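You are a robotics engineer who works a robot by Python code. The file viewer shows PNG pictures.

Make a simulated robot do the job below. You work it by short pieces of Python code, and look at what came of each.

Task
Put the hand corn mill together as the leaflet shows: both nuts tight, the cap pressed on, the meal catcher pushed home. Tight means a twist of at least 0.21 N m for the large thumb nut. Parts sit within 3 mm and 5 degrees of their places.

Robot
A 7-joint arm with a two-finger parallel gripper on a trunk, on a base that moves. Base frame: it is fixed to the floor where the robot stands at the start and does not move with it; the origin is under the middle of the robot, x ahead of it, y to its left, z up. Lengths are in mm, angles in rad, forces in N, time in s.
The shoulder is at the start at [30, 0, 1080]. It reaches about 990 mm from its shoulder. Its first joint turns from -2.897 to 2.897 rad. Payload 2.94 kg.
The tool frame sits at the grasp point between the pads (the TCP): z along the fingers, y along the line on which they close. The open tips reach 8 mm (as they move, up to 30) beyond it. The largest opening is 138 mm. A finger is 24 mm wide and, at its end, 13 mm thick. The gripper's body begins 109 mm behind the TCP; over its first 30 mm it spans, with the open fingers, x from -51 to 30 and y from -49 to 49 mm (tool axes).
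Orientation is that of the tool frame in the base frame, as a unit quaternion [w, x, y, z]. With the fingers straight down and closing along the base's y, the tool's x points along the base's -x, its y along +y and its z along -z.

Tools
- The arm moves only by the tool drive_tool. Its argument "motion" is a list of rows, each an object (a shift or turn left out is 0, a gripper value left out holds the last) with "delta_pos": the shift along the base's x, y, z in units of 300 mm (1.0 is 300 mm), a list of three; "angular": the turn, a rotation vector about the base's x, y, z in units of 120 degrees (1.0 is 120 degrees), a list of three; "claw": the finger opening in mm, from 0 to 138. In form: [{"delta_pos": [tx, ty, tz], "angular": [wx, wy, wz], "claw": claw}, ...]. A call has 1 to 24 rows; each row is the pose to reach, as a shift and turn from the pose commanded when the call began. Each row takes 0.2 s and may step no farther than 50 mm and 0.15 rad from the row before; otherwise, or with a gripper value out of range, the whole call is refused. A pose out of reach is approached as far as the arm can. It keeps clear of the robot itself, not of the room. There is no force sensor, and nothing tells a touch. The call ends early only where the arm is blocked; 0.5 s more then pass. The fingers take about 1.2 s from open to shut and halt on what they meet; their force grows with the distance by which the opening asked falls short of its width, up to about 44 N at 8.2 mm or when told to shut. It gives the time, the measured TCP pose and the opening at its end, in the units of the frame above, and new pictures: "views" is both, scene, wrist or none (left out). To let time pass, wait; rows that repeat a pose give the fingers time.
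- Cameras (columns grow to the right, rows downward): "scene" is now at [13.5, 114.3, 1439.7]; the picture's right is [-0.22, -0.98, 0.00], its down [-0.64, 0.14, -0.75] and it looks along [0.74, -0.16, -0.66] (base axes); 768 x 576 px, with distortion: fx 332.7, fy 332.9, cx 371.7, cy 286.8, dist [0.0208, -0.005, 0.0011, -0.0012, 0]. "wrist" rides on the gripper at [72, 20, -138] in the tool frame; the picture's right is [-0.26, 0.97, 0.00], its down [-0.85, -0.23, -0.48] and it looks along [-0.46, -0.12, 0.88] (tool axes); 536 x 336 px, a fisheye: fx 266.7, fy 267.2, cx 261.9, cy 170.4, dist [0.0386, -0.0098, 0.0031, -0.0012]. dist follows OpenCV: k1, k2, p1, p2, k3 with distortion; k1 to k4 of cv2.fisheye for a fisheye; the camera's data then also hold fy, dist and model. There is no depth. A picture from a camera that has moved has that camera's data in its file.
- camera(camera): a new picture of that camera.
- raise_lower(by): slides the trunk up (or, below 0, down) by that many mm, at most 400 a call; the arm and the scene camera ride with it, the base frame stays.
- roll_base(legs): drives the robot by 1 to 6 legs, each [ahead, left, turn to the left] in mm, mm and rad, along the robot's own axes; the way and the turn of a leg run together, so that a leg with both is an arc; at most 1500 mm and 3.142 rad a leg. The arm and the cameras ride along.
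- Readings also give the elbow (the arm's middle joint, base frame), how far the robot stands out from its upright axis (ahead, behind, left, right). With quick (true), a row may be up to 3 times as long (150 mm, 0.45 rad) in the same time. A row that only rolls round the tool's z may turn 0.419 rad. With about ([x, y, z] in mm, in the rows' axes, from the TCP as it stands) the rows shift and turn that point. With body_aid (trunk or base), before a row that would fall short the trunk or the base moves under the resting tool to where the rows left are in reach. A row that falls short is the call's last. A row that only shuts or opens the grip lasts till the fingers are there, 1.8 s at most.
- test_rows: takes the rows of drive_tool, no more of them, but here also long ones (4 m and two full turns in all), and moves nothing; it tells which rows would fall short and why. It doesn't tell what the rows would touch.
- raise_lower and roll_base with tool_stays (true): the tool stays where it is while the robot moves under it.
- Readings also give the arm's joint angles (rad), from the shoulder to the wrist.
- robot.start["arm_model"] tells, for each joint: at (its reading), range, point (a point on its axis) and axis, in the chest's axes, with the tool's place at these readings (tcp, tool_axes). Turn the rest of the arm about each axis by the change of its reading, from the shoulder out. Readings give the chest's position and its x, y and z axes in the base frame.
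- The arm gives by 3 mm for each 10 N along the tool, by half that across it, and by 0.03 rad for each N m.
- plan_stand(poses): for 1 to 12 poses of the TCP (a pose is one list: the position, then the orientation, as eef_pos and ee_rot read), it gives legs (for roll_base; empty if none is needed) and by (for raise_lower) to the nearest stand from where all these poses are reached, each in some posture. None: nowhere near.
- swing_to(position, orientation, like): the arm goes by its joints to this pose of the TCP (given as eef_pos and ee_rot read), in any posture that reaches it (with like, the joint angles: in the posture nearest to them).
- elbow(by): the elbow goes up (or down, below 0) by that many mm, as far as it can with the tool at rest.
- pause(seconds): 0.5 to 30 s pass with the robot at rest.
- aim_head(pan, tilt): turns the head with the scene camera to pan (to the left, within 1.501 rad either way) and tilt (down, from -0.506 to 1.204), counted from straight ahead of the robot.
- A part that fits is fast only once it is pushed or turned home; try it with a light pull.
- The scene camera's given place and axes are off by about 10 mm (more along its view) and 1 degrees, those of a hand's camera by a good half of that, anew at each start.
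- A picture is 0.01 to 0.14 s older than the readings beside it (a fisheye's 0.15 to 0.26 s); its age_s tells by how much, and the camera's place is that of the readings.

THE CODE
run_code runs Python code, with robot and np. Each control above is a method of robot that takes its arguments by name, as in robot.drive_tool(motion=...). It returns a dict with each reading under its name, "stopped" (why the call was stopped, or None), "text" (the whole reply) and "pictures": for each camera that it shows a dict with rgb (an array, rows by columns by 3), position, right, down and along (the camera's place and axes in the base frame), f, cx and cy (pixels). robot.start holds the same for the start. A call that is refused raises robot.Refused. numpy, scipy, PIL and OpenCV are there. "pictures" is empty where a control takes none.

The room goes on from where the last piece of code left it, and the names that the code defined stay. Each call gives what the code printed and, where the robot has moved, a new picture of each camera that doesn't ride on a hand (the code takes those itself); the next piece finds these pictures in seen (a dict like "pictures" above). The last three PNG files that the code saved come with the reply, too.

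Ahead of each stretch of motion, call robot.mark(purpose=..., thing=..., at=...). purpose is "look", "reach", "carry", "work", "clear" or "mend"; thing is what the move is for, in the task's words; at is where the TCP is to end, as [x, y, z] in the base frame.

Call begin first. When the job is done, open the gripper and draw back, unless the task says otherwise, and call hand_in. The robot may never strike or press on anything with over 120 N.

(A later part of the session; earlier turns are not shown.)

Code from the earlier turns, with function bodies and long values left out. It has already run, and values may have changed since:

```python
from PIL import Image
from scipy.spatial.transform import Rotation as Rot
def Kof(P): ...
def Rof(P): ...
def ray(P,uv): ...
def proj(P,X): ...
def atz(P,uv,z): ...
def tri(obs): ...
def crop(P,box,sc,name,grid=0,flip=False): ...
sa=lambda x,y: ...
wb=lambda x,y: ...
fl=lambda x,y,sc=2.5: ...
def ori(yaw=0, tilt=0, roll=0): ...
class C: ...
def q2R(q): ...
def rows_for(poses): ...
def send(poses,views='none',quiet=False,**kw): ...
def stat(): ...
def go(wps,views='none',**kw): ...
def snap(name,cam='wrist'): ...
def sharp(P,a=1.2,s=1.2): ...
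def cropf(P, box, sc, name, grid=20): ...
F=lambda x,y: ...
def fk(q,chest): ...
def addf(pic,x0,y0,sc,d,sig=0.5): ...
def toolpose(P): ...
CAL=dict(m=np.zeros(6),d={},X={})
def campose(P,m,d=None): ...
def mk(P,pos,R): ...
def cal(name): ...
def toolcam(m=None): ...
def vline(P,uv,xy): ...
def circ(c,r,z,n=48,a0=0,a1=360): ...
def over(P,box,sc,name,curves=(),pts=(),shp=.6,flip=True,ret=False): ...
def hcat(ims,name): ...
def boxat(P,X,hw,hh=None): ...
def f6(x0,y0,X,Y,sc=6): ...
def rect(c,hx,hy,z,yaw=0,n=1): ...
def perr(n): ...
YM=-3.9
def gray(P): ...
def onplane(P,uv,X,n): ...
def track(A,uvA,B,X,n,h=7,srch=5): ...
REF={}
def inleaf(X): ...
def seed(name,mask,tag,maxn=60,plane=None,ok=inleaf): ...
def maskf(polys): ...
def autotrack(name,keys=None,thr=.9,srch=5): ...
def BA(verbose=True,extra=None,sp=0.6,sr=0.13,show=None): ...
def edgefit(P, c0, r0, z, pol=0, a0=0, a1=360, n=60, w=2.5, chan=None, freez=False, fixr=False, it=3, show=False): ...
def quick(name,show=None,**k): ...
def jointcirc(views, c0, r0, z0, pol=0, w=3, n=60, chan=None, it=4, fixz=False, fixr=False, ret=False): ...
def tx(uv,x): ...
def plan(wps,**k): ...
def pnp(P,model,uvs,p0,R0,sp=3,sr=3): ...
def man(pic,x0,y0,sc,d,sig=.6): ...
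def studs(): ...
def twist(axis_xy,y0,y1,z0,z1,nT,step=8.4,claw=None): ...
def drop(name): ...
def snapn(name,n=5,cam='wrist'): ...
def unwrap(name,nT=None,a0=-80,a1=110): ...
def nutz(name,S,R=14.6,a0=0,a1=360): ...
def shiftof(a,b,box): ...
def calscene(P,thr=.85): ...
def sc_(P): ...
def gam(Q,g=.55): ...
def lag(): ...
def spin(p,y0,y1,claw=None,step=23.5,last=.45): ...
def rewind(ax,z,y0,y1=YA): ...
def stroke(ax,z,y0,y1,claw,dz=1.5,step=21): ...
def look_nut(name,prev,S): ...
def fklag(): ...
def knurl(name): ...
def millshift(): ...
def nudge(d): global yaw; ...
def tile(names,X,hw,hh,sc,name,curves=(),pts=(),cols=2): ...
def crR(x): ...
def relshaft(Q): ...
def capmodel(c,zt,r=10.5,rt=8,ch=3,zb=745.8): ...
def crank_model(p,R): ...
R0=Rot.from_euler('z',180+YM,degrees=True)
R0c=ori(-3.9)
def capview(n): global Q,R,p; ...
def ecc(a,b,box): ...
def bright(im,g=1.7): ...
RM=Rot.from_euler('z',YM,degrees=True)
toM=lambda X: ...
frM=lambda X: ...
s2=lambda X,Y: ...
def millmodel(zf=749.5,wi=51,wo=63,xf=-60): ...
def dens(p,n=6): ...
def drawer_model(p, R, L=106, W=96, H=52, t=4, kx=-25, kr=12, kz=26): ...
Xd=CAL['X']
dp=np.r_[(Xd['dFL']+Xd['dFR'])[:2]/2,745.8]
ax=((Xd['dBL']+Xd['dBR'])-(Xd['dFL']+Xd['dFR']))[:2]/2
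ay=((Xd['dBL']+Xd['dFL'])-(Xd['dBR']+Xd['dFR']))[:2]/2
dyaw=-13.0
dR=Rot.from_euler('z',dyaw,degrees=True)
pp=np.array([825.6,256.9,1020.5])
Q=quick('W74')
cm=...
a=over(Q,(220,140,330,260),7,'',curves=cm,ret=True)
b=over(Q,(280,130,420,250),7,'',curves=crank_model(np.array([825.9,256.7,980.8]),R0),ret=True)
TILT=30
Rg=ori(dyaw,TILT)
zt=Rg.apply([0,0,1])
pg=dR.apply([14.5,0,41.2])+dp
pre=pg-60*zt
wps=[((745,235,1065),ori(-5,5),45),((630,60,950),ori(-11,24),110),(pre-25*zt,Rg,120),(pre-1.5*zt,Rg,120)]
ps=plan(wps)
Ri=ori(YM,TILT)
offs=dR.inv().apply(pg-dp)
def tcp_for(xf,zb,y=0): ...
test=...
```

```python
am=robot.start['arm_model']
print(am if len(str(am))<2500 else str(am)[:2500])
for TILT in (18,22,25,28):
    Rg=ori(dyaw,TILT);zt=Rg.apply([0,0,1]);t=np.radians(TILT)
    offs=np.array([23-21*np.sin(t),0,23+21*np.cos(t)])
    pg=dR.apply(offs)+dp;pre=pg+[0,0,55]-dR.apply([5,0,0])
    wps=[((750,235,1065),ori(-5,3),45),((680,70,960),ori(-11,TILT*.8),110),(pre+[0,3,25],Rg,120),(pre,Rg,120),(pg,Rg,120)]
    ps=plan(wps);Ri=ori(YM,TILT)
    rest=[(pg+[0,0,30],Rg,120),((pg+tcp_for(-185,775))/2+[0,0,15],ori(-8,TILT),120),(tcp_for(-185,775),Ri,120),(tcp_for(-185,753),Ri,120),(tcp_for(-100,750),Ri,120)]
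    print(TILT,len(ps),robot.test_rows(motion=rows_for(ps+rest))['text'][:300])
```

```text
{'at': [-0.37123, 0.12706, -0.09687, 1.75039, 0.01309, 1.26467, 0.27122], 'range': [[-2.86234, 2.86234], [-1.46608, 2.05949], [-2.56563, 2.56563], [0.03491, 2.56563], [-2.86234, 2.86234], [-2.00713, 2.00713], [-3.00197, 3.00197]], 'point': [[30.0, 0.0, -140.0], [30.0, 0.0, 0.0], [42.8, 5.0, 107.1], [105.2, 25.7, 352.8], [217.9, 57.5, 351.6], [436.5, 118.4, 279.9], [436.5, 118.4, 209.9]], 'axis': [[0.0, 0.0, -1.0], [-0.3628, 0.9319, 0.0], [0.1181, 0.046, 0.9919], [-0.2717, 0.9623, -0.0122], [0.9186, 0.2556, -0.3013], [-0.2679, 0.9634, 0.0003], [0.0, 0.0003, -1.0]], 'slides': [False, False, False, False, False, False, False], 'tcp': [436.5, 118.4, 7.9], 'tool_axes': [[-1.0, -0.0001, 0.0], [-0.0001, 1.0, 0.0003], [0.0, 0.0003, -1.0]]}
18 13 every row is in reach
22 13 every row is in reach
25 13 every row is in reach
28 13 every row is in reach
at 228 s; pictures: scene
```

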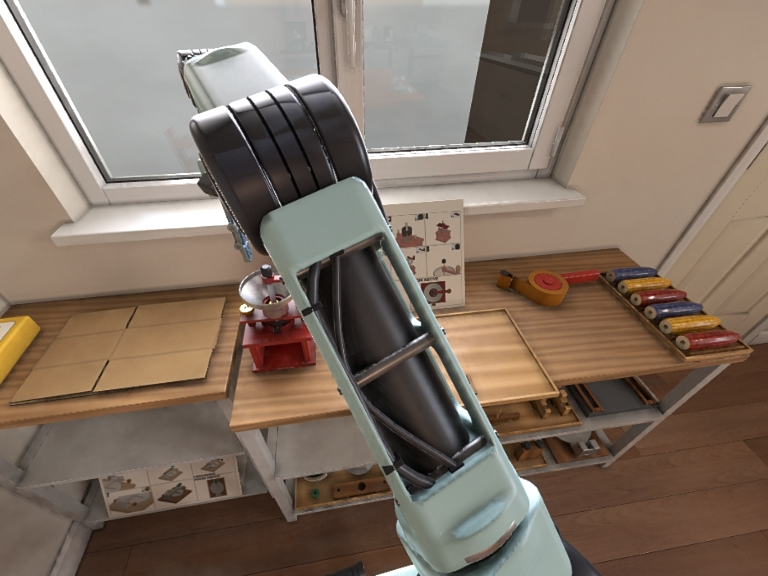

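```python
TILT=25
Rg=ori(dyaw,TILT);zt=Rg.apply([0,0,1]);t=np.radians(TILT)
offs=np.array([23-21*np.sin(t),0,23+21*np.cos(t)])
pg=dR.apply(offs)+dp;pre=pg+[0,0,55]-dR.apply([5,0,0]);Ri=ori(YM,TILT)
robot.mark(purpose='reach',thing='meal catcher',at=[float(v) for v in pg.round()])
wps=[((750,235,1065),ori(-5,3),45),((680,70,960),ori(-11,TILT*.8),110),(pre+[0,3,25],Rg,118),(pre,Rg,118),(pg+[0,0,8],Rg,118)]
ps=plan(wps)+[(pg+[0,0,1.5],Rg,118),(pg,Rg,118)]
r=send(ps)
Q=quick('W75');p,R=Q['tool']
over(Q,(0,0,536,336),3,'w75.png',curves=drawer_model(dp,dR))
print('TCP in drawer frame',dR.inv().apply(p-dp),offs)
```

```text
t 231.7 cmd [666.941 -11.26  787.832] meas-cmd [-0.441 -1.24   0.968] rot err(deg) [-0.015  0.257 -0.059] grip 117.4 q [0.089, 0.525, -0.033, 2.44, 0.126, -0.255, -0.016] chestz 1079.7
tracked 22 W75 tool [666.4 -12.2 789. ] true-cmd [-0.5 -1.   1.2] rot [-0.02  0.22 -0.02]
TCP in drawer frame [13.812 -1.067 43.208] [14.125  0.    42.032]
at 232 s; pictures: scene, w75.png
```

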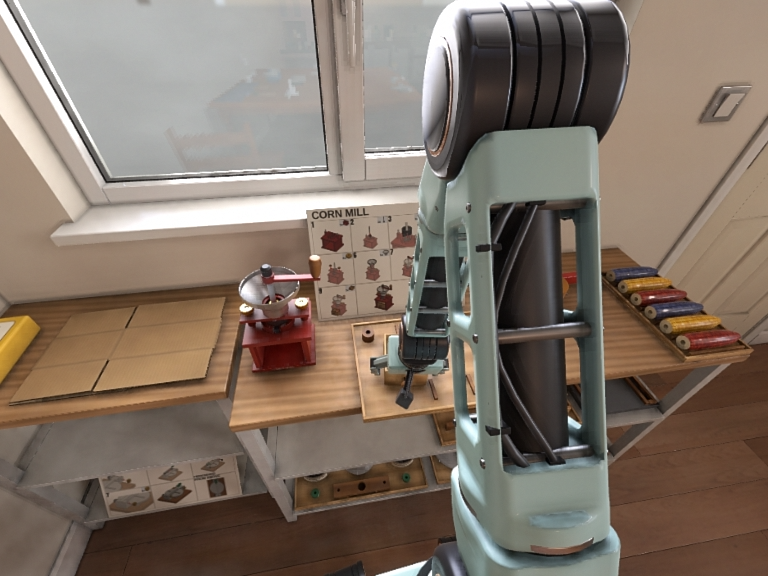

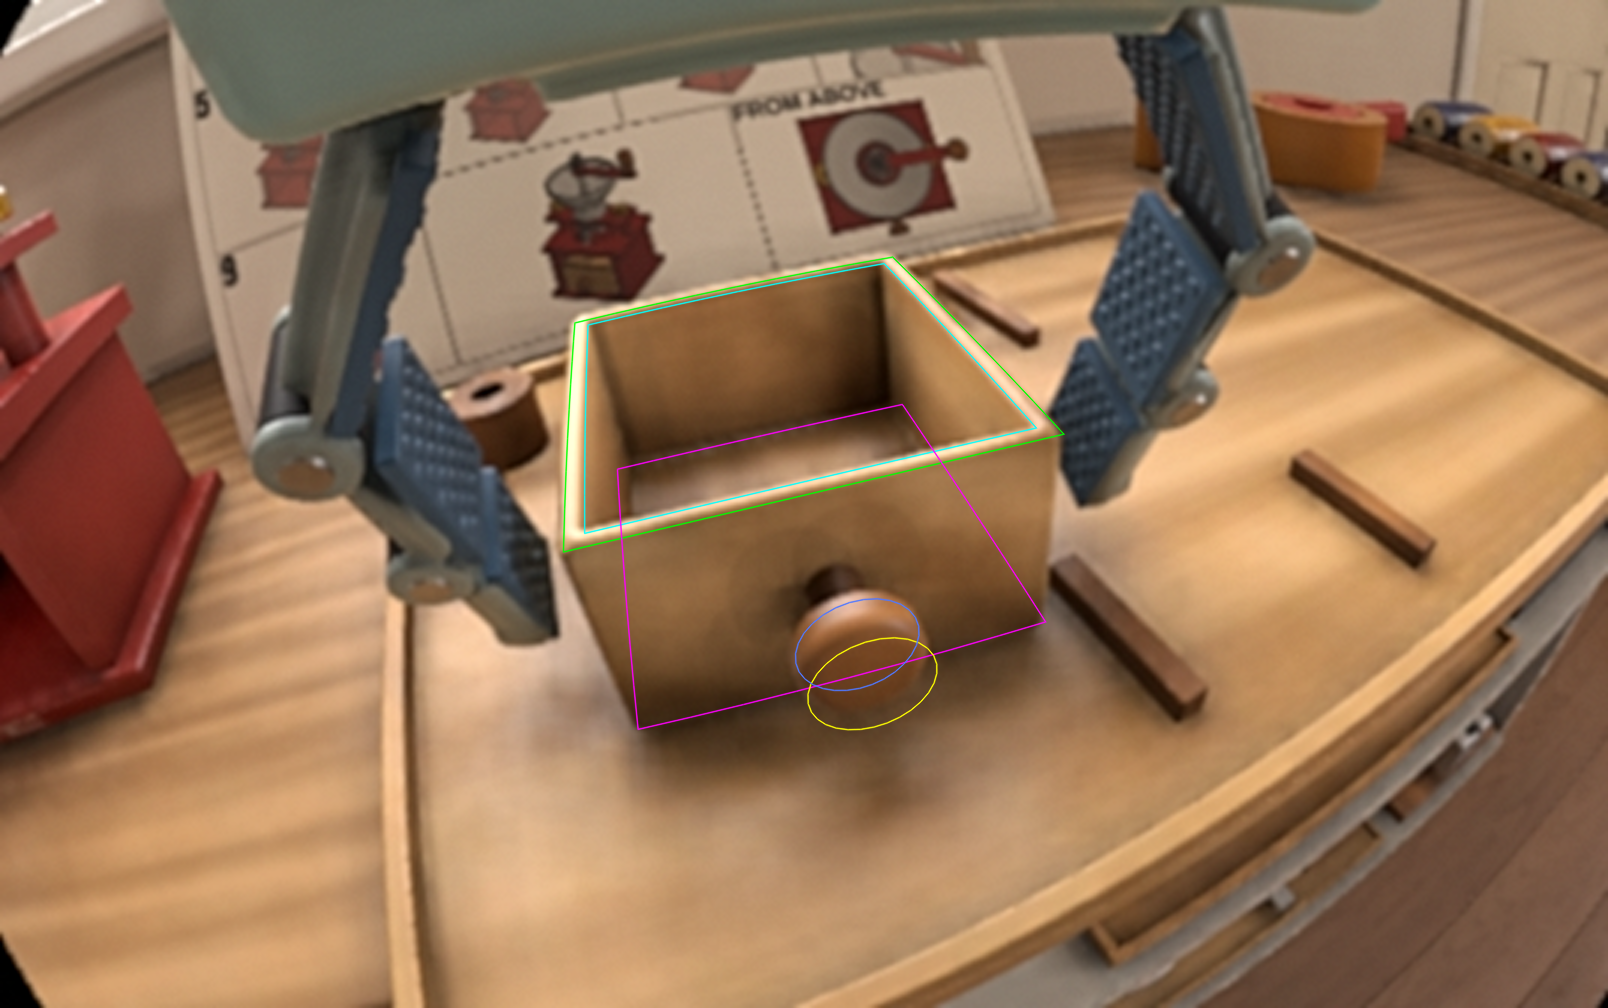

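```python
def onplane(Q,uv,p0,n):
    d=ray(Q,uv);o=Q['position'];return o+d*np.dot(p0-o,n)/np.dot(d,n)
ny=R.apply([0,1,0])
for nm,XY,s in (('Ltip near',(557,637),1),('Ltip far',(553,548),1),('Lpad2 near',(487,585),1),('Lpad2 far',(492,468),1),('Rtip near',(1082,505),-1),('Rtip far',(1052,420),-1),('Rp2 near',(1137,428),-1),('Rp2 far',(1084,338),-1),('Rp1 near',(1220,285),-1),('Rp1 far',(1143,192),-1)):
    X=onplane(Q,f6(0,0,*XY,3),p+s*ny*58.7,ny);print(nm,'drawer',dR.inv().apply(X-dp).round(1),'tool',R.inv().apply(X-p).round(1))
```

```text
Ltip near drawer [ 6.3 57.6 26.5] tool [13.8 58.7 12. ]
Ltip far drawer [30.8 57.6 30.5] tool [-10.1  58.7  18.6]
Lpad2 near drawer [-15.9  57.7  61. ] tool [ 19.5  58.7 -28.7]
Lpad2 far drawer [11.  57.7 65.7] tool [ -6.9  58.7 -21.7]
Rtip near drawer [  9.  -59.8  24.5] tool [ 12.2 -58.7  15. ]
Rtip far drawer [ 25.6 -59.8  37.4] tool [ -8.3 -58.7  10.3]
Rp2 near drawer [ -7.6 -59.7  55.1] tool [ 14.5 -58.7 -19.7]
Rp2 far drawer [ 14.2 -59.7  63.8] tool [ -9.  -58.7 -18.5]
Rp1 near drawer [-24.8 -59.7  91. ] tool [ 15.  -58.7 -59.5]
Rp1 far drawer [ -2.7 -59.7  99.2] tool [ -8.5 -58.7 -57.7]
at 232 s; pictures: none, as the robot has not moved
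```

```python
for k in ('dFL','dFR','dBL','dBR'): REF.pop(k,None)
# drop any other tracked feature that lies on the catcher
for k in list(REF):
    if k in CAL['X']:
        q=dR.inv().apply(CAL['X'][k]-dp)
        if -30<q[0]<110 and abs(q[1])<52 and q[2]<56: print('pop',k);REF.pop(k)
r=send([(C.p,C.R,84)])
Q=quick('W76');p,R=Q['tool']
over(Q,(60,50,460,270),4,'w76.png',curves=drawer_model(dp,dR))
```

```text
t 232.4 cmd [666.941 -11.26  787.832] meas-cmd [-0.341 -1.04   1.168] rot err(deg) [-0.039  0.259  0.052] grip 96.9 q [0.089, 0.525, -0.033, 2.44, 0.126, -0.255, -0.016] chestz 1079.7
Traceback (most recent call last):
  File "code21", line 3, in quick
    P=snapn(name);n=autotrack(name,**k);BA(False);print('tracked',n,end=' ');perr(name);return cal(name)
                    ~~~~~~~~~^^^^^^^^^^
  File "code16", line 60, in autotrack
    t=track(cal(a),OBS[(a,k)][0],B,X,NRM[k],h=7 if k[0]=='L' else 5,srch=srch)
  File "code16", line 15, in track
    ua=proj(A,onplane(B,c+g,Xp,n))
              ~~~~~~~^^^^^^^^^^^^
  File "code118", line 2, in onplane
    d=ray(Q,uv);o=Q['position'];return o+d*np.dot(p0-o,n)/np.dot(d,n)
                                         ~~~~~~~~~~~~~~~~^~~~~~~~~~~~
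ValueError: operands could not be broadcast together with shapes (225,3) (225,)
at 232 s; pictures: scene
```

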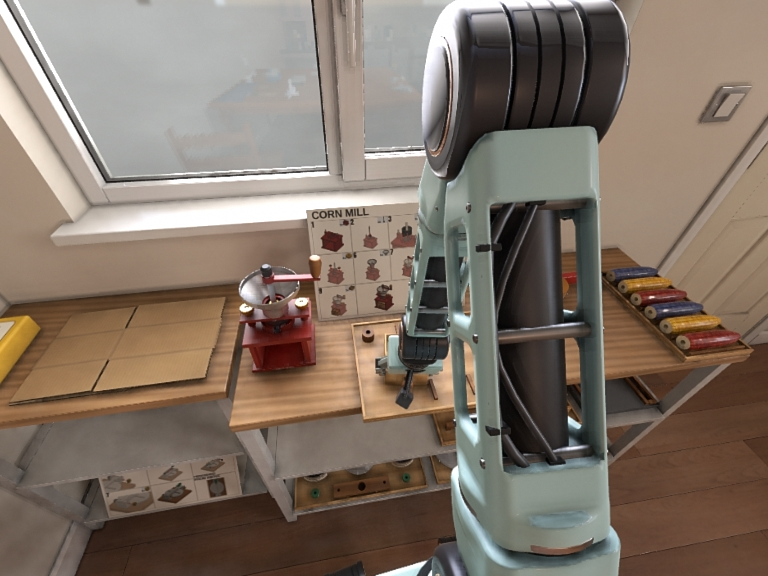

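```python
def onplane(Q,uv,p0,n):
    d=ray(Q,uv);o=Q['position'];t_=np.dot(np.array(p0)-o,n)/(d@np.array(n));return o+d*np.asarray(t_)[...,None]
drop('W76')
Q=quick('W76');p,R=Q['tool']
over(Q,(60,50,460,270),4,'w76.png',curves=drawer_model(dp,dR))
```

```text
tracked 19 W76 tool [666.4 -12.1 788.5] true-cmd [-0.6 -0.9  0.7] rot [0.01 0.36 0.04]
at 232 s; pictures: w76.png
```

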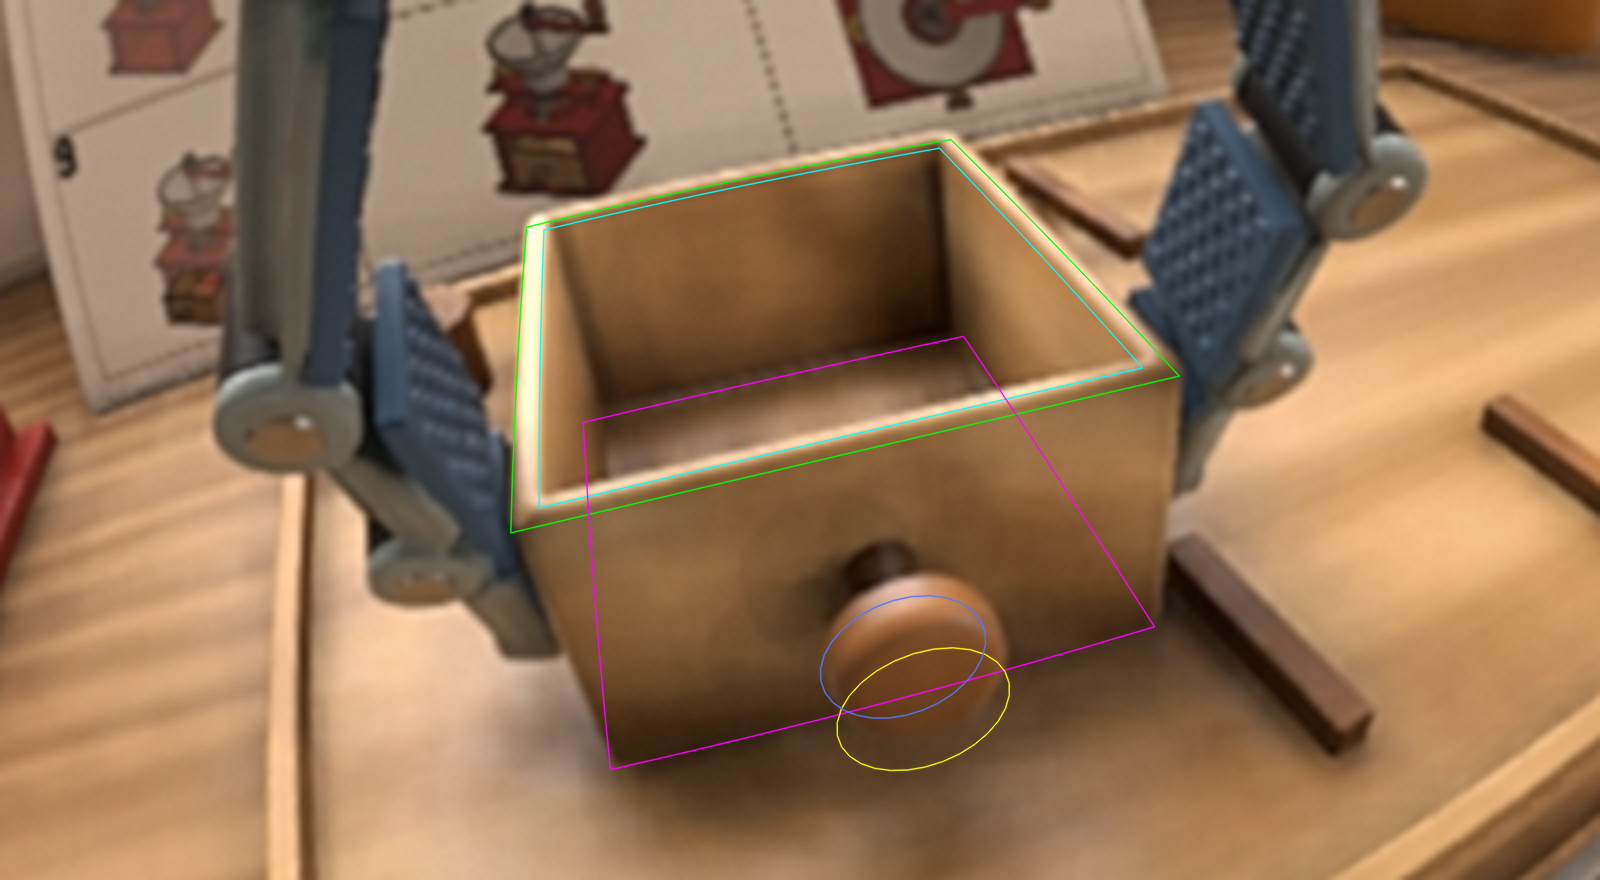

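```python
offs=np.array([13.3,0,42.5])
pe=tcp_for(-183,755)
wps=[(C.p+[0,0,32],Rg,None),((646,120,822),ori(-6,TILT),None),(tcp_for(-186,766,-25),Ri,None),(pe+[0,-1,1],Ri,None)]
ps=plan(wps)+[(pe,Ri,None)]
tx=robot.test_rows(motion=rows_for(ps))['text'];print(tx[:300])
dT=Rg.inv().apply(dR.apply(-offs));dRt=Rg.inv()*dR
for p_,R_,c in ps:
    o=R_.apply(dT)+p_;Rd=R_*dRt;print(p_.round(),'back corners in mill frame',toM(Rd.apply([106,48,0])+o).round(),toM(Rd.apply([106,-48,0])+o).round())
if tx.startswith('every'):
    robot.mark(purpose='carry',thing='meal catcher',at=[float(v) for v in tcp_for(-100,750).round()])
    r=send(ps)
    Q=quick('W77');p,R=Q['tool']
    over(Q,(0,0,536,336),3,'w77.png',curves=drawer_model(R.apply(dT)+p,R*dRt)+millmodel())
```

```text
every row is in reach
[667. -11. 809.] back corners in mill frame [ -41. -245.  767.] [ -56. -340.  767.]
[662.  22. 820.] back corners in mill frame [ -50. -210.  778.] [ -62. -305.  778.]
[656.  60. 821.] back corners in mill frame [ -60. -169.  779.] [ -68. -264.  779.]
[650.  98. 822.] back corners in mill frame [ -70. -128.  779.] [ -75. -223.  779.]
[647. 137. 820.] back corners in mill frame [-76. -87. 777.] [ -79. -183.  777.]
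[649. 175. 816.] back corners in mill frame [-78. -47. 773.] [ -79. -143.  773.]
[650. 214. 812.] back corners in mill frame [-79.  -8. 769.] [ -80. -104.  769.]
[653. 251. 805.] back corners in mill frame [-79.  31. 763.] [-79. -65. 763.]
[656. 267. 798.] back corners in mill frame [-77.  47. 756.] [-77. -49. 756.]
[656. 268. 798.] back corners in mill frame [-77.  48. 755.] [-77. -48. 755.]
t 234.7 cmd [656.393 268.242 797.5  ] meas-cmd [0.007 0.858 0.7  ] rot err(deg) [ 0.12  -0.074  0.172] grip 96.9 q [-1.152, 0.648, -0.55, 2.248, 0.827, 0.012, -0.01] chestz 1079.7
tracked 17 W77 tool [655.6 268.8 797.7] true-cmd [-0.8  0.6  0.2] rot [-0.02 -0.04  0.05]
at 235 s; pictures: scene, w77.png
```

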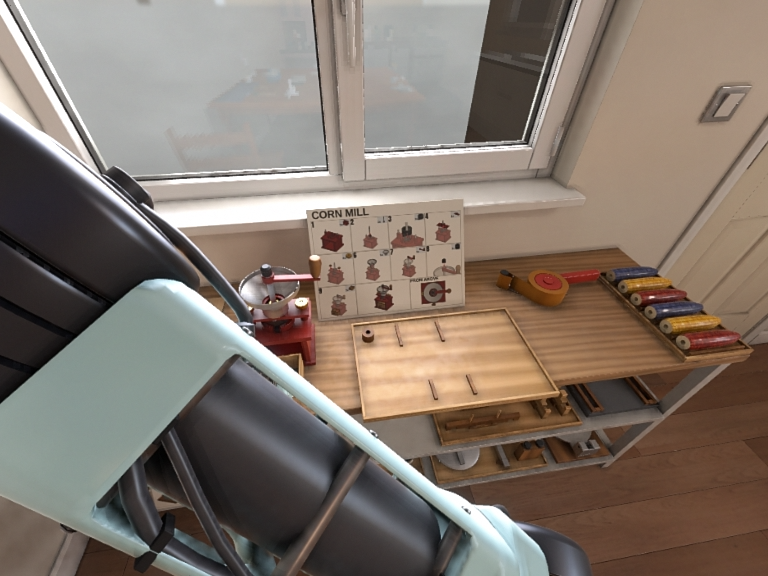

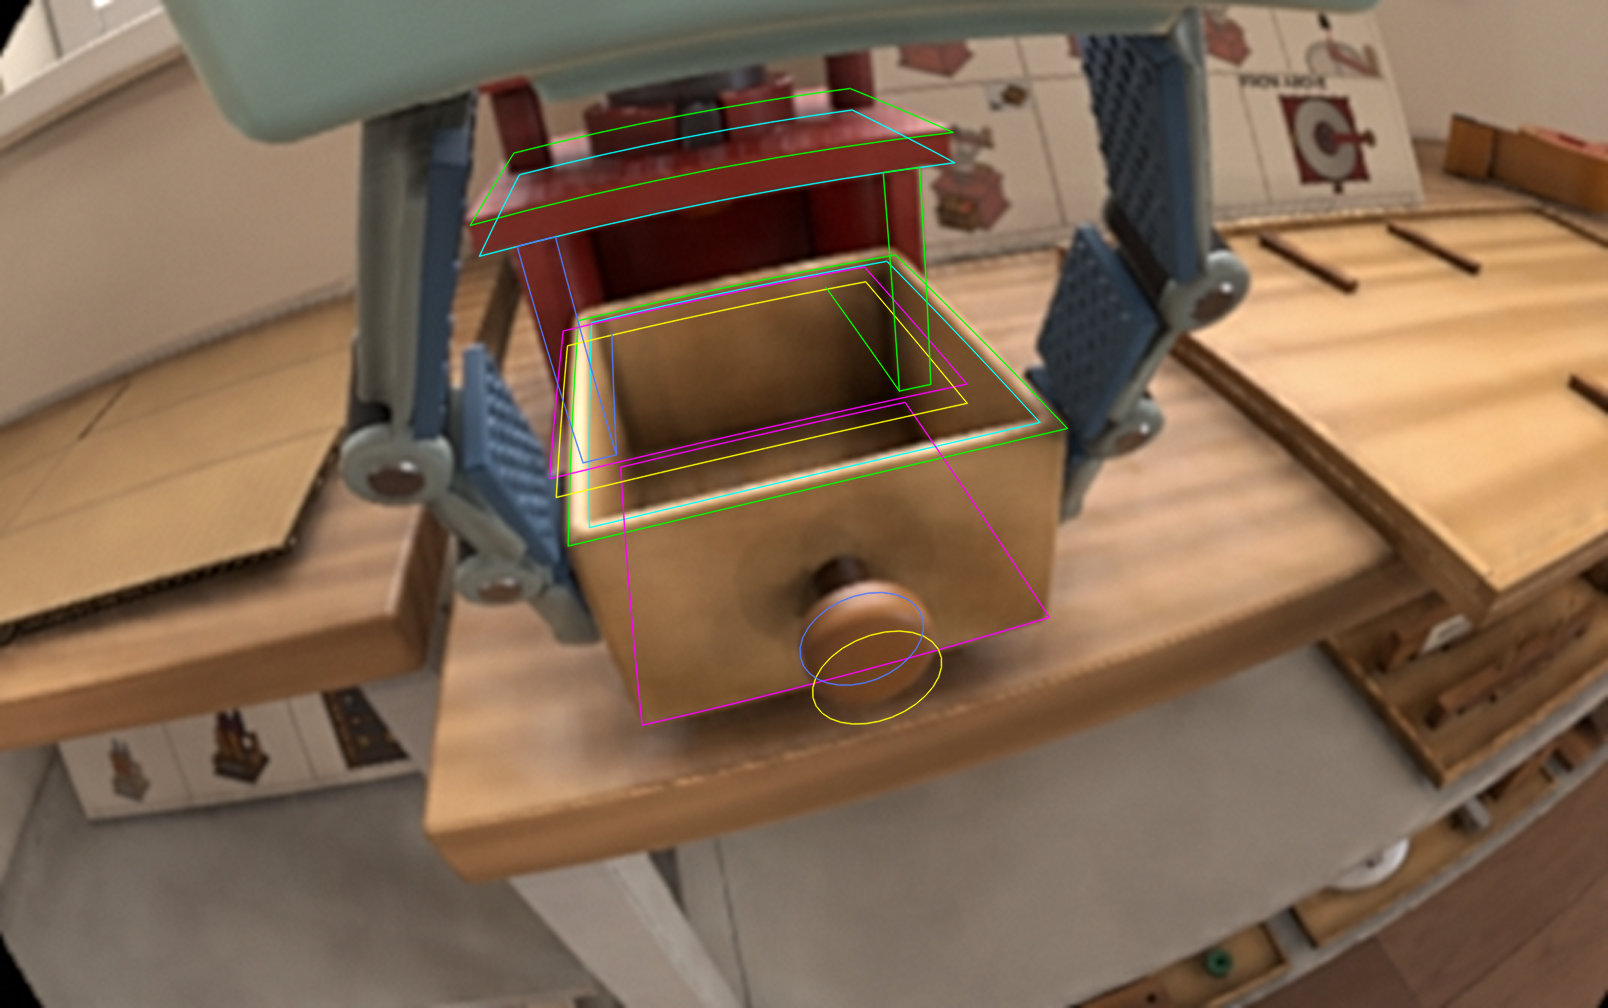

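```python
def bright2(im,g=2.2): return (np.clip(im.astype(np.float32)/255*g,0,1)**.75*255).astype(np.uint8)
box=(150,20,330,130)
a=bright2(over(Q,box,9,'',ret=True),1.6)
o=R.apply(dT)+p;Rd=R*dRt
b=over(Q,box,9,'',curves=drawer_model(o,Rd)[:1]+millmodel()[4:]+millmodel()[:2],ret=True)
Image.fromarray(np.vstack([a,bright2(b,1.6)])).save('w77z.png')
print('front',toM(o).round(1),'back corners',toM(Rd.apply([106,48,0])+o).round(1),toM(Rd.apply([106,-48,0])+o).round(1))
```

```text
front [-183.8    0.5  755.2] back corners [-77.9  48.6 755.3] [-77.8 -47.4 755.3]
at 235 s; pictures: w77z.png
```

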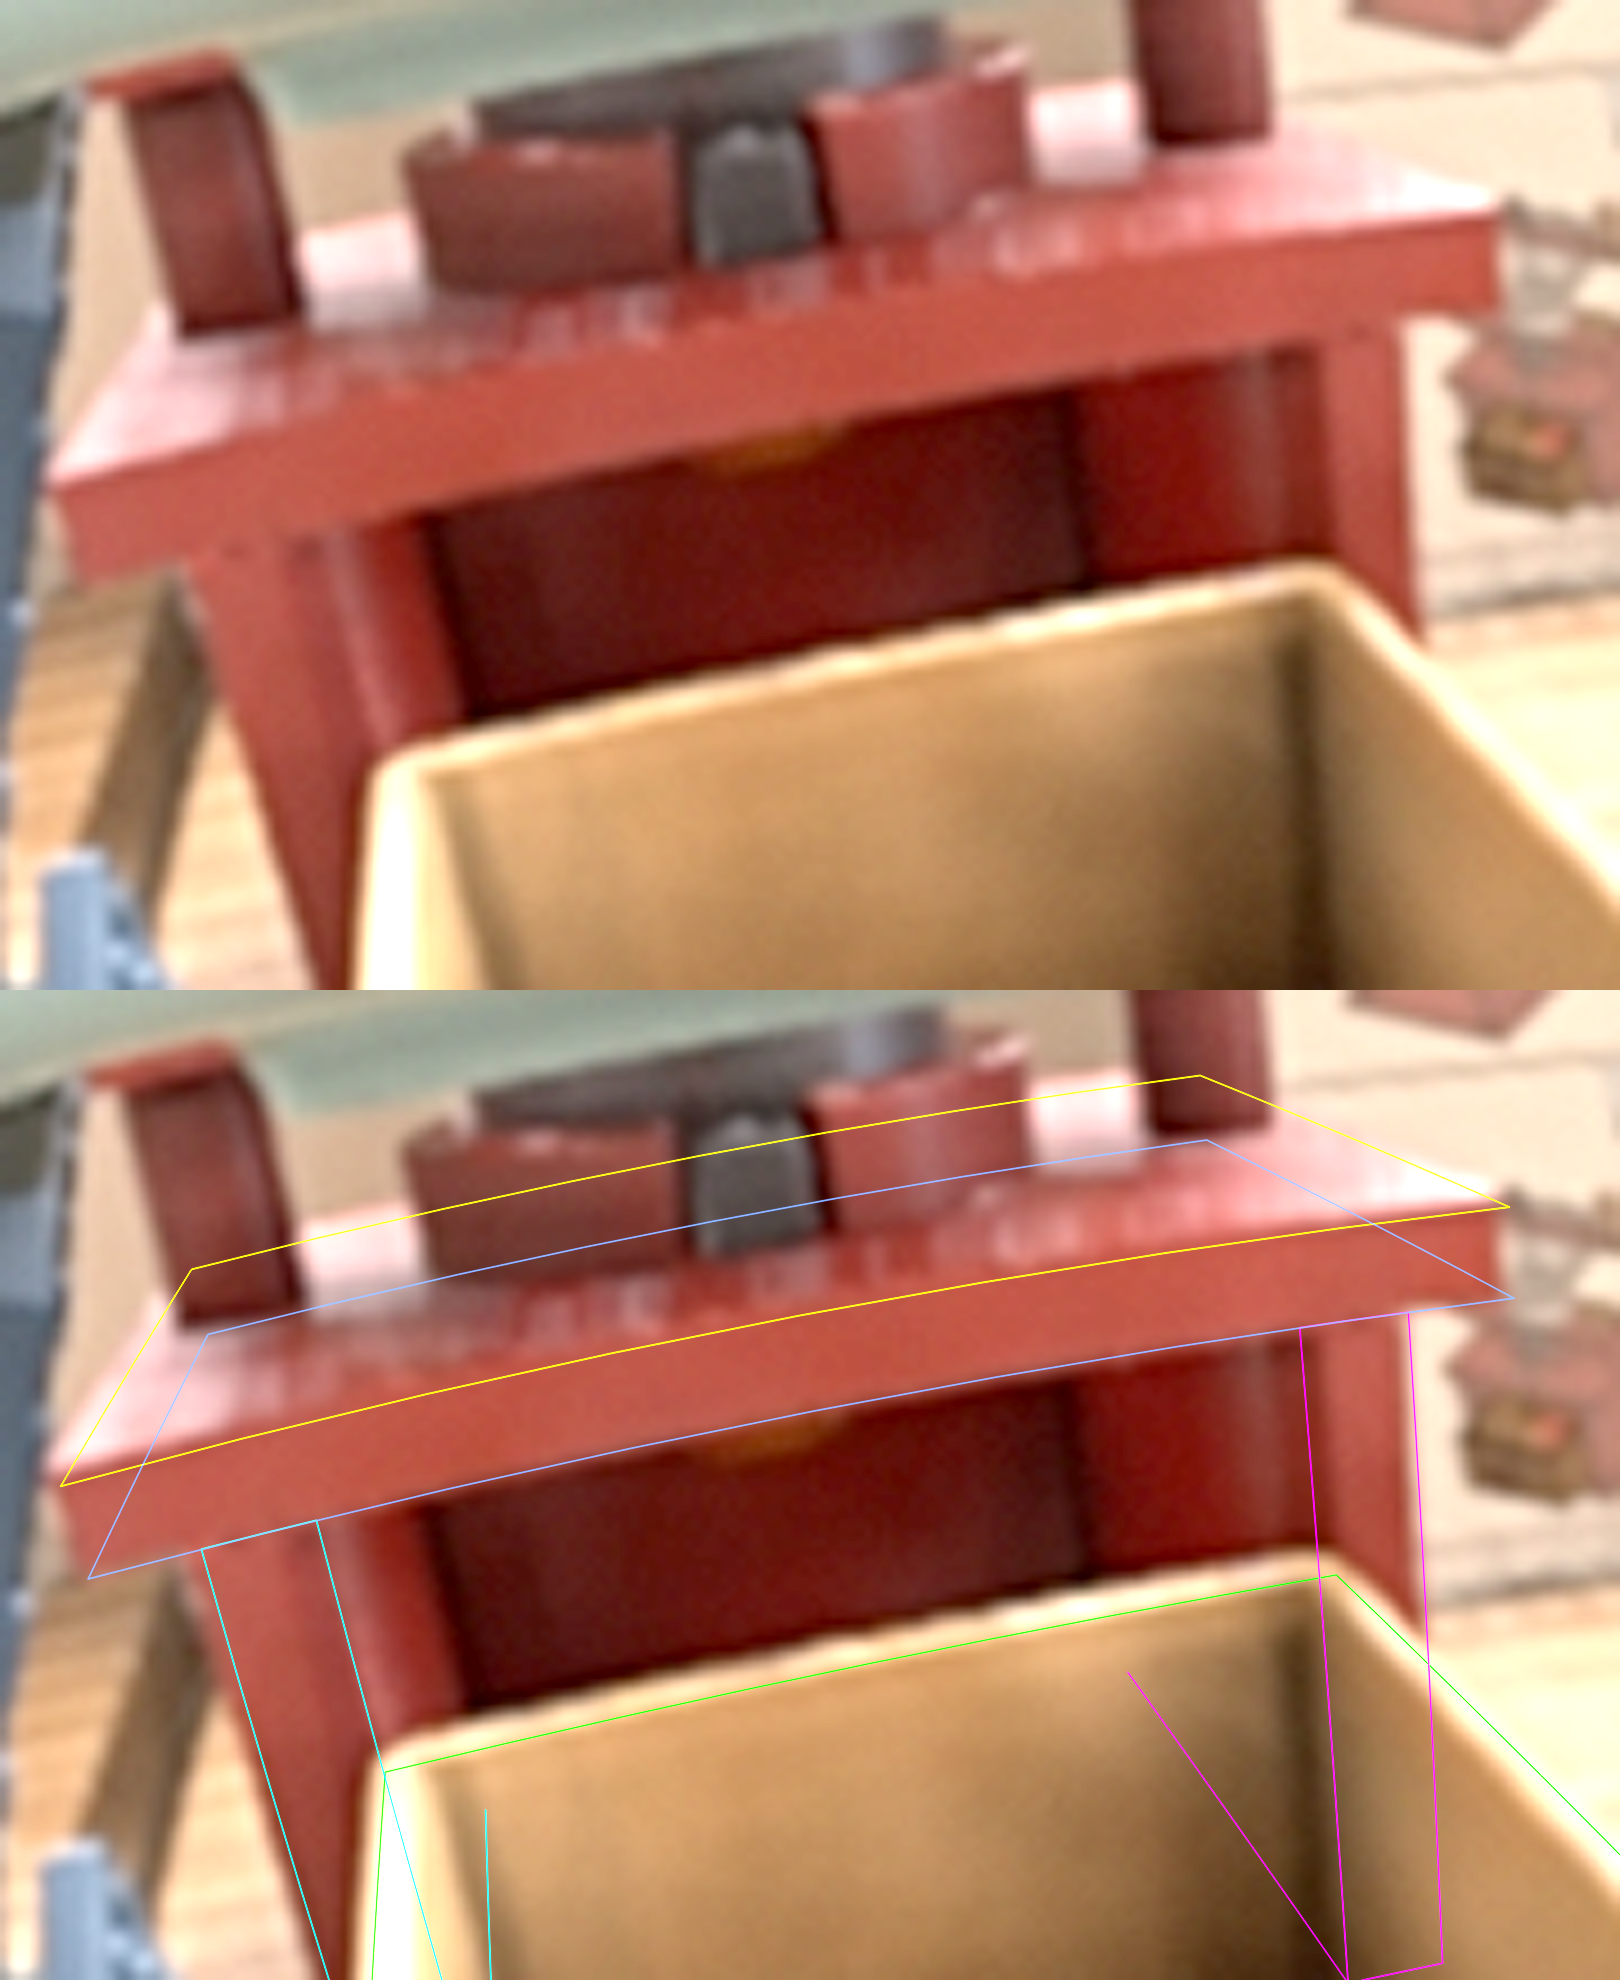

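```python
g=lambda X,Y:f6(150,20,X,Y,9)
nx=RM.apply([1,0,0])
for nm,XY,xm in (('bush low edge',(770,472),-10),('bush left',(682,462),0),('bush right',(848,432),0),('back L',(445,620),50),('back R',(1085,500),50),('front L',(310,650),-60),('front R',(1325,450),-60),('front Lo',(215,650),-60),('front Ro',(1408,450),-60)):
    print(nm,toM(onplane(Q,g(*XY),frM([xm,0,0]),nx)).round(1))
# pose of the catcher from its corners
uv=[g(375,768),g(1333,562),f6(0,0,566,541,3),f6(0,0,1066,425,3),f6(0,0,640,722,3),f6(0,0,1052,612,3)]
md=[(106,48,52),(106,-48,52),(0,48,52),(0,-48,52),(0,48,0),(0,-48,0)]
o2,R2,res=pnp(Q,md,uv,o,Rd);print(toM(o2).round(1),np.degrees((RM.inv()*R2).as_rotvec()).round(2),res)
for c in md+[(106,48,0),(106,-48,0)]: print(c,toM(R2.apply(c)+o2).round(1))
```

```text
bush low edge [-10.    2.  810.1]
bush left [ -0.   12.1 810.9]
bush right [  0.   -9.2 810.5]
back L [ 50.   49.7 781.5]
back R [ 50.  -48.2 779.6]
front L [-60.   54.7 816.4]
front R [-60.  -52.8 815.9]
front Lo [-60.   64.2 818.9]
front Ro [-60.  -62.1 814.5]
[-183.7    0.4  756.4] [-0.17 -0.5   0.15] [-0.2  0.2  0.1 -0.4  0.2 -0.5 -0.4  0.7 -0.2  0.2  1.  -0.1]
(106, 48, 52) [-78.2  48.9 809.2]
(106, -48, 52) [-78.  -47.1 809.4]
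(0, 48, 52) [-184.2   48.6  808.2]
(0, -48, 52) [-184.   -47.4  808.5]
(0, 48, 0) [-183.8   48.4  756.2]
(0, -48, 0) [-183.5  -47.6  756.5]
(106, 48, 0) [-77.8  48.7 757.2]
(106, -48, 0) [-77.5 -47.3 757.4]
at 235 s; pictures: none, as the robot has not moved
```

```python
seq=[(-175,754.3),(-166,753.5),(-156,752.5),(-144,751.3),(-131,750.2),(-118,749.4),(-108,748.8),(-102,748.3),(-101,748.2)]
ps=[(tcp_for(x,z,0.3),Ri,None) for x,z in seq]
print(robot.test_rows(motion=rows_for(ps))['text'][:200])
r=send(ps)
Q=quick('W78');p,R=Q['tool']
dT2=cal('W77')['tool'][1].inv().apply(o2-cal('W77')['tool'][0]);dRt2=cal('W77')['tool'][1].inv()*R2
o=R.apply(dT2)+p;Rd=R*dRt2
print('front',toM(o).round(1),'back corners',toM(Rd.apply([106,48,0])+o).round(1),toM(Rd.apply([106,-48,0])+o).round(1))
over(Q,(0,0,536,336),3,'w78.png',curves=drawer_model(o,Rd)[:1]+drawer_model(o,Rd)[2:3]+millmodel(wi=53.5))
print(ecc('W77','W78',(255,175,320,240)))
```

```text
every row is in reach
t 236.8 cmd [738.223 262.964 790.7  ] meas-cmd [-1.423  0.036  1.3  ] rot err(deg) [ 0.028 -0.208  0.032] grip 96.9 q [-1.014, 0.763, -0.572, 2.035, 0.897, 0.129, -0.162] chestz 1079.1
tracked 23 W78 tool [736.3 262.5 792. ] true-cmd [-1.9 -0.5  1.3] rot [-0.05 -0.14 -0.1 ]
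front [-102.6   -0.3  750.7] back corners [  3.4  47.6 751.6] [  3.4 -48.4 751.9]
(0.944, array([0.3 , 0.34]))
at 237 s; pictures: scene, w78.png
```

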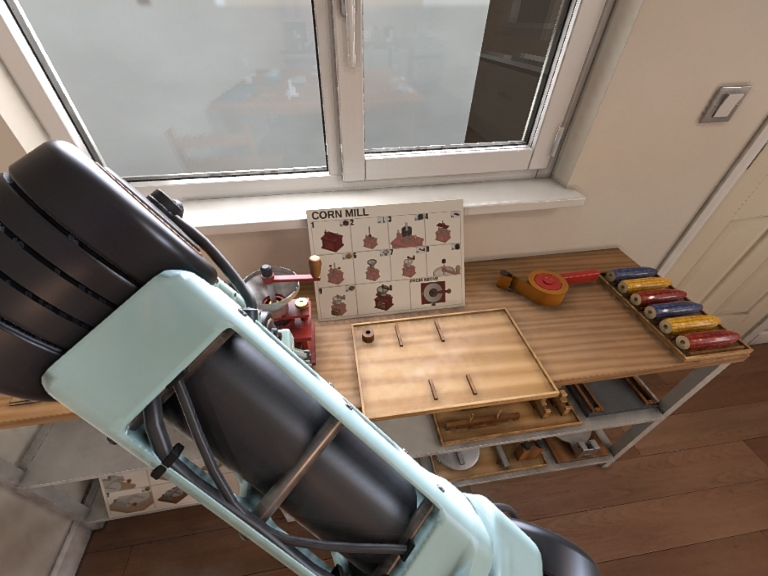

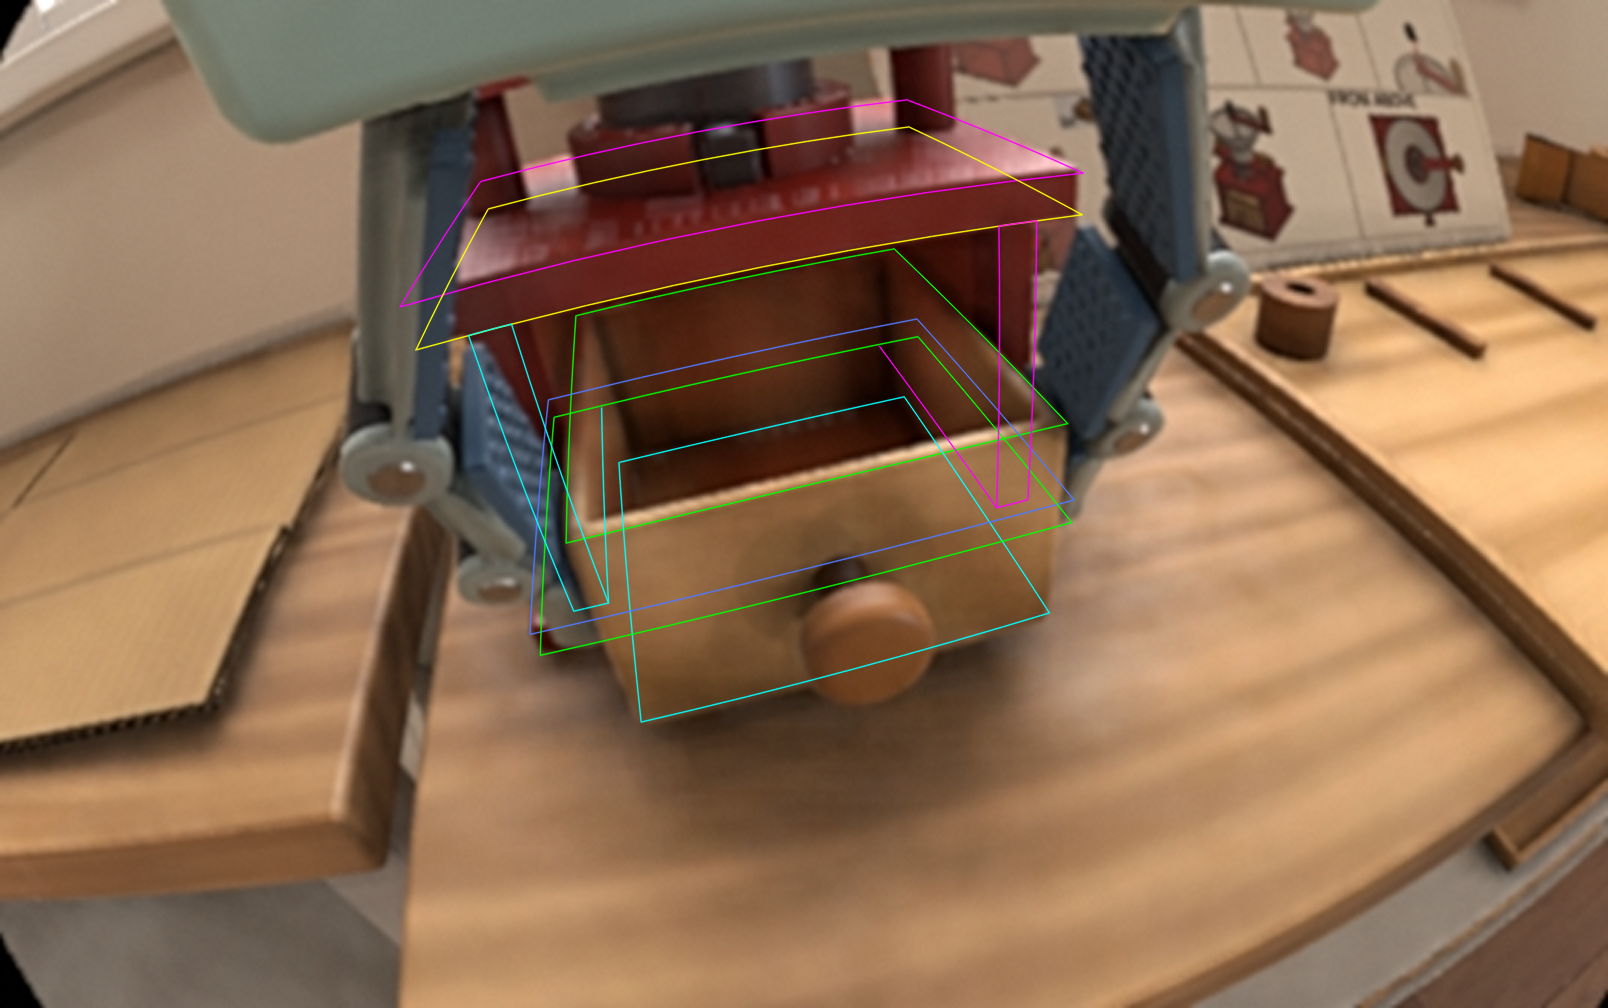

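```python
def tM(x,y,z): return frM([x,y,z])
c0=toM(C.p);print(c0)
robot.mark(purpose='clear',thing='meal catcher',at=[float(v) for v in tM(-134,0.6,793).round()])
ps=[(C.p,Ri,109),(tM(-110,0.5,792),Ri,None),(tM(-133,0.6,793),Ri,None),(tM(-135,0.6,793),Ri,None),(tM(-135,0.6,793),Ri,52)]
print(robot.test_rows(motion=rows_for(ps))['text'][:200])
r=send(ps)
Q=quick('W79');p,R=Q['tool']
print('TCP',toM(p).round(1))
over(Q,(0,0,536,336),3,'w79.png',curves=drawer_model(frM([-102.6,0.5,749.5]),RM)[:1]+drawer_model(frM([-102.6,0.5,749.5]),RM)[2:3])
```

```text
[-87.7   0.3 790.7]
every row is in reach
t 239.2 cmd [691.053 266.481 793.   ] meas-cmd [-1.753  0.319  0.3  ] rot err(deg) [-0.162  0.047 -0.127] grip 51.7 q [-1.084, 0.698, -0.55, 2.161, 0.908, 0.056, -0.131] chestz 1079.0
tracked 23 W79 tool [689.2 266.6 793.2] true-cmd [-1.8  0.1  0.2] rot [-0.04  0.09 -0.07]
TCP [-136.8    0.6  793.2]
at 239 s; pictures: scene, w79.png
```

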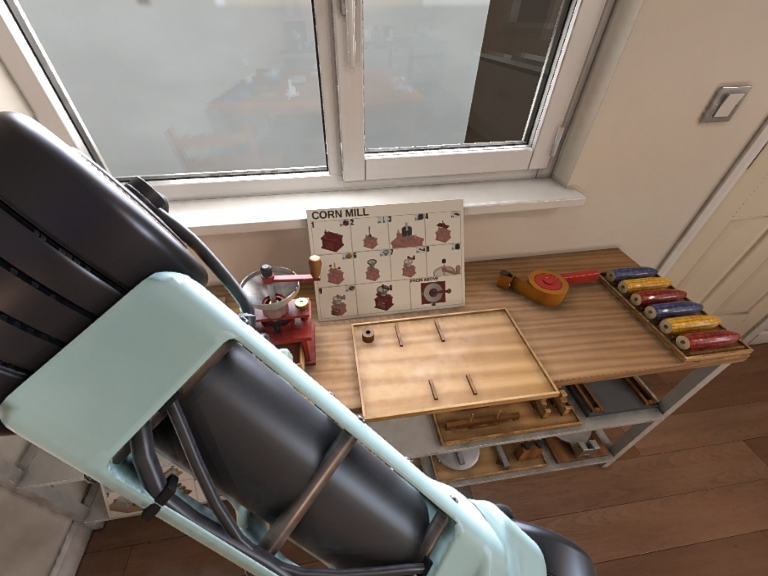

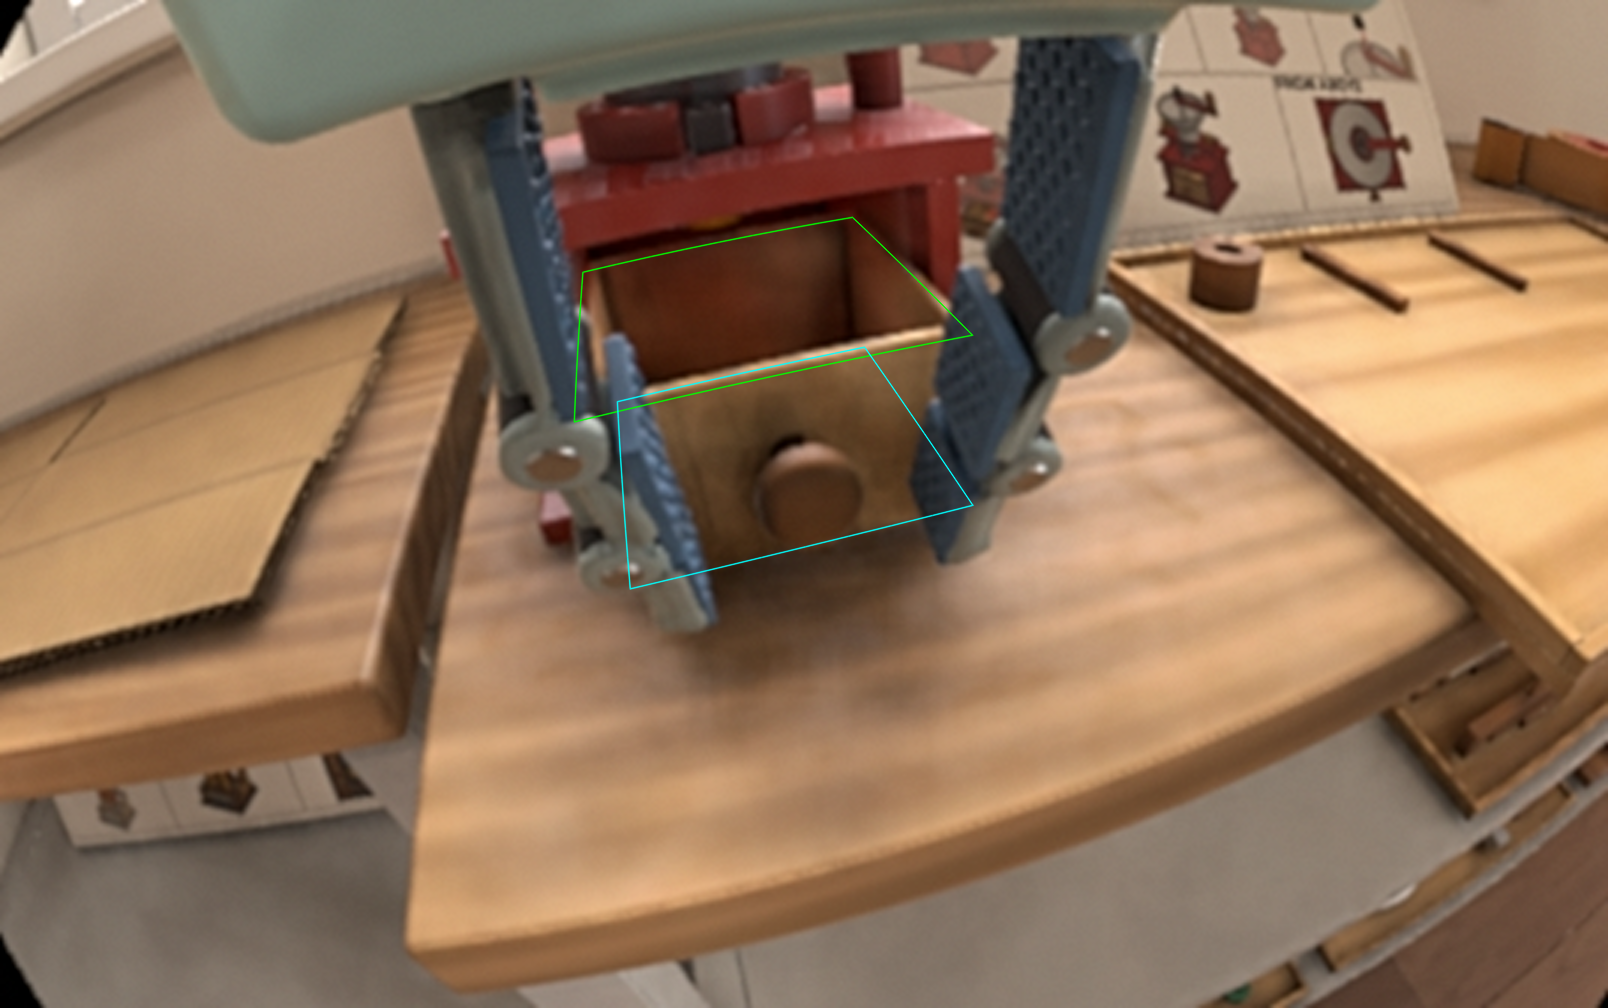

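```python
robot.mark(purpose='work',thing='meal catcher',at=[float(v) for v in tM(-79,0.8,792.5).round()])
ps=[(tM(x,0.9,792.5),Ri,None) for x in (-126,-116,-105,-95,-88,-83,-80.5,-79.5)]
r=send(ps)
Q=quick('W80');p,R=Q['tool']
print('TCP',toM(p).round(1))
dm=drawer_model(frM([-60,0.8,749.5]),RM)
over(Q,(110,20,410,230),5,'w80.png',curves=[dm[0],dm[2]]+millmodel(wi=53.5)[:3])
```

```text
t 241.0 cmd [746.445 263.005 792.5  ] meas-cmd [-0.145  0.195 -0.8  ] rot err(deg) [-0.05   0.044 -0.102] grip 51.7 q [-1.004, 0.78, -0.581, 2.004, 0.869, 0.154, -0.138] chestz 1079.0
tracked 27 W80 tool [745.2 262.5 791.9] true-cmd [-1.3 -0.6 -0.6] rot [-0.04  0.2  -0.18]
TCP [-80.7   0.3 791.9]
at 241 s; pictures: scene, w80.png
```

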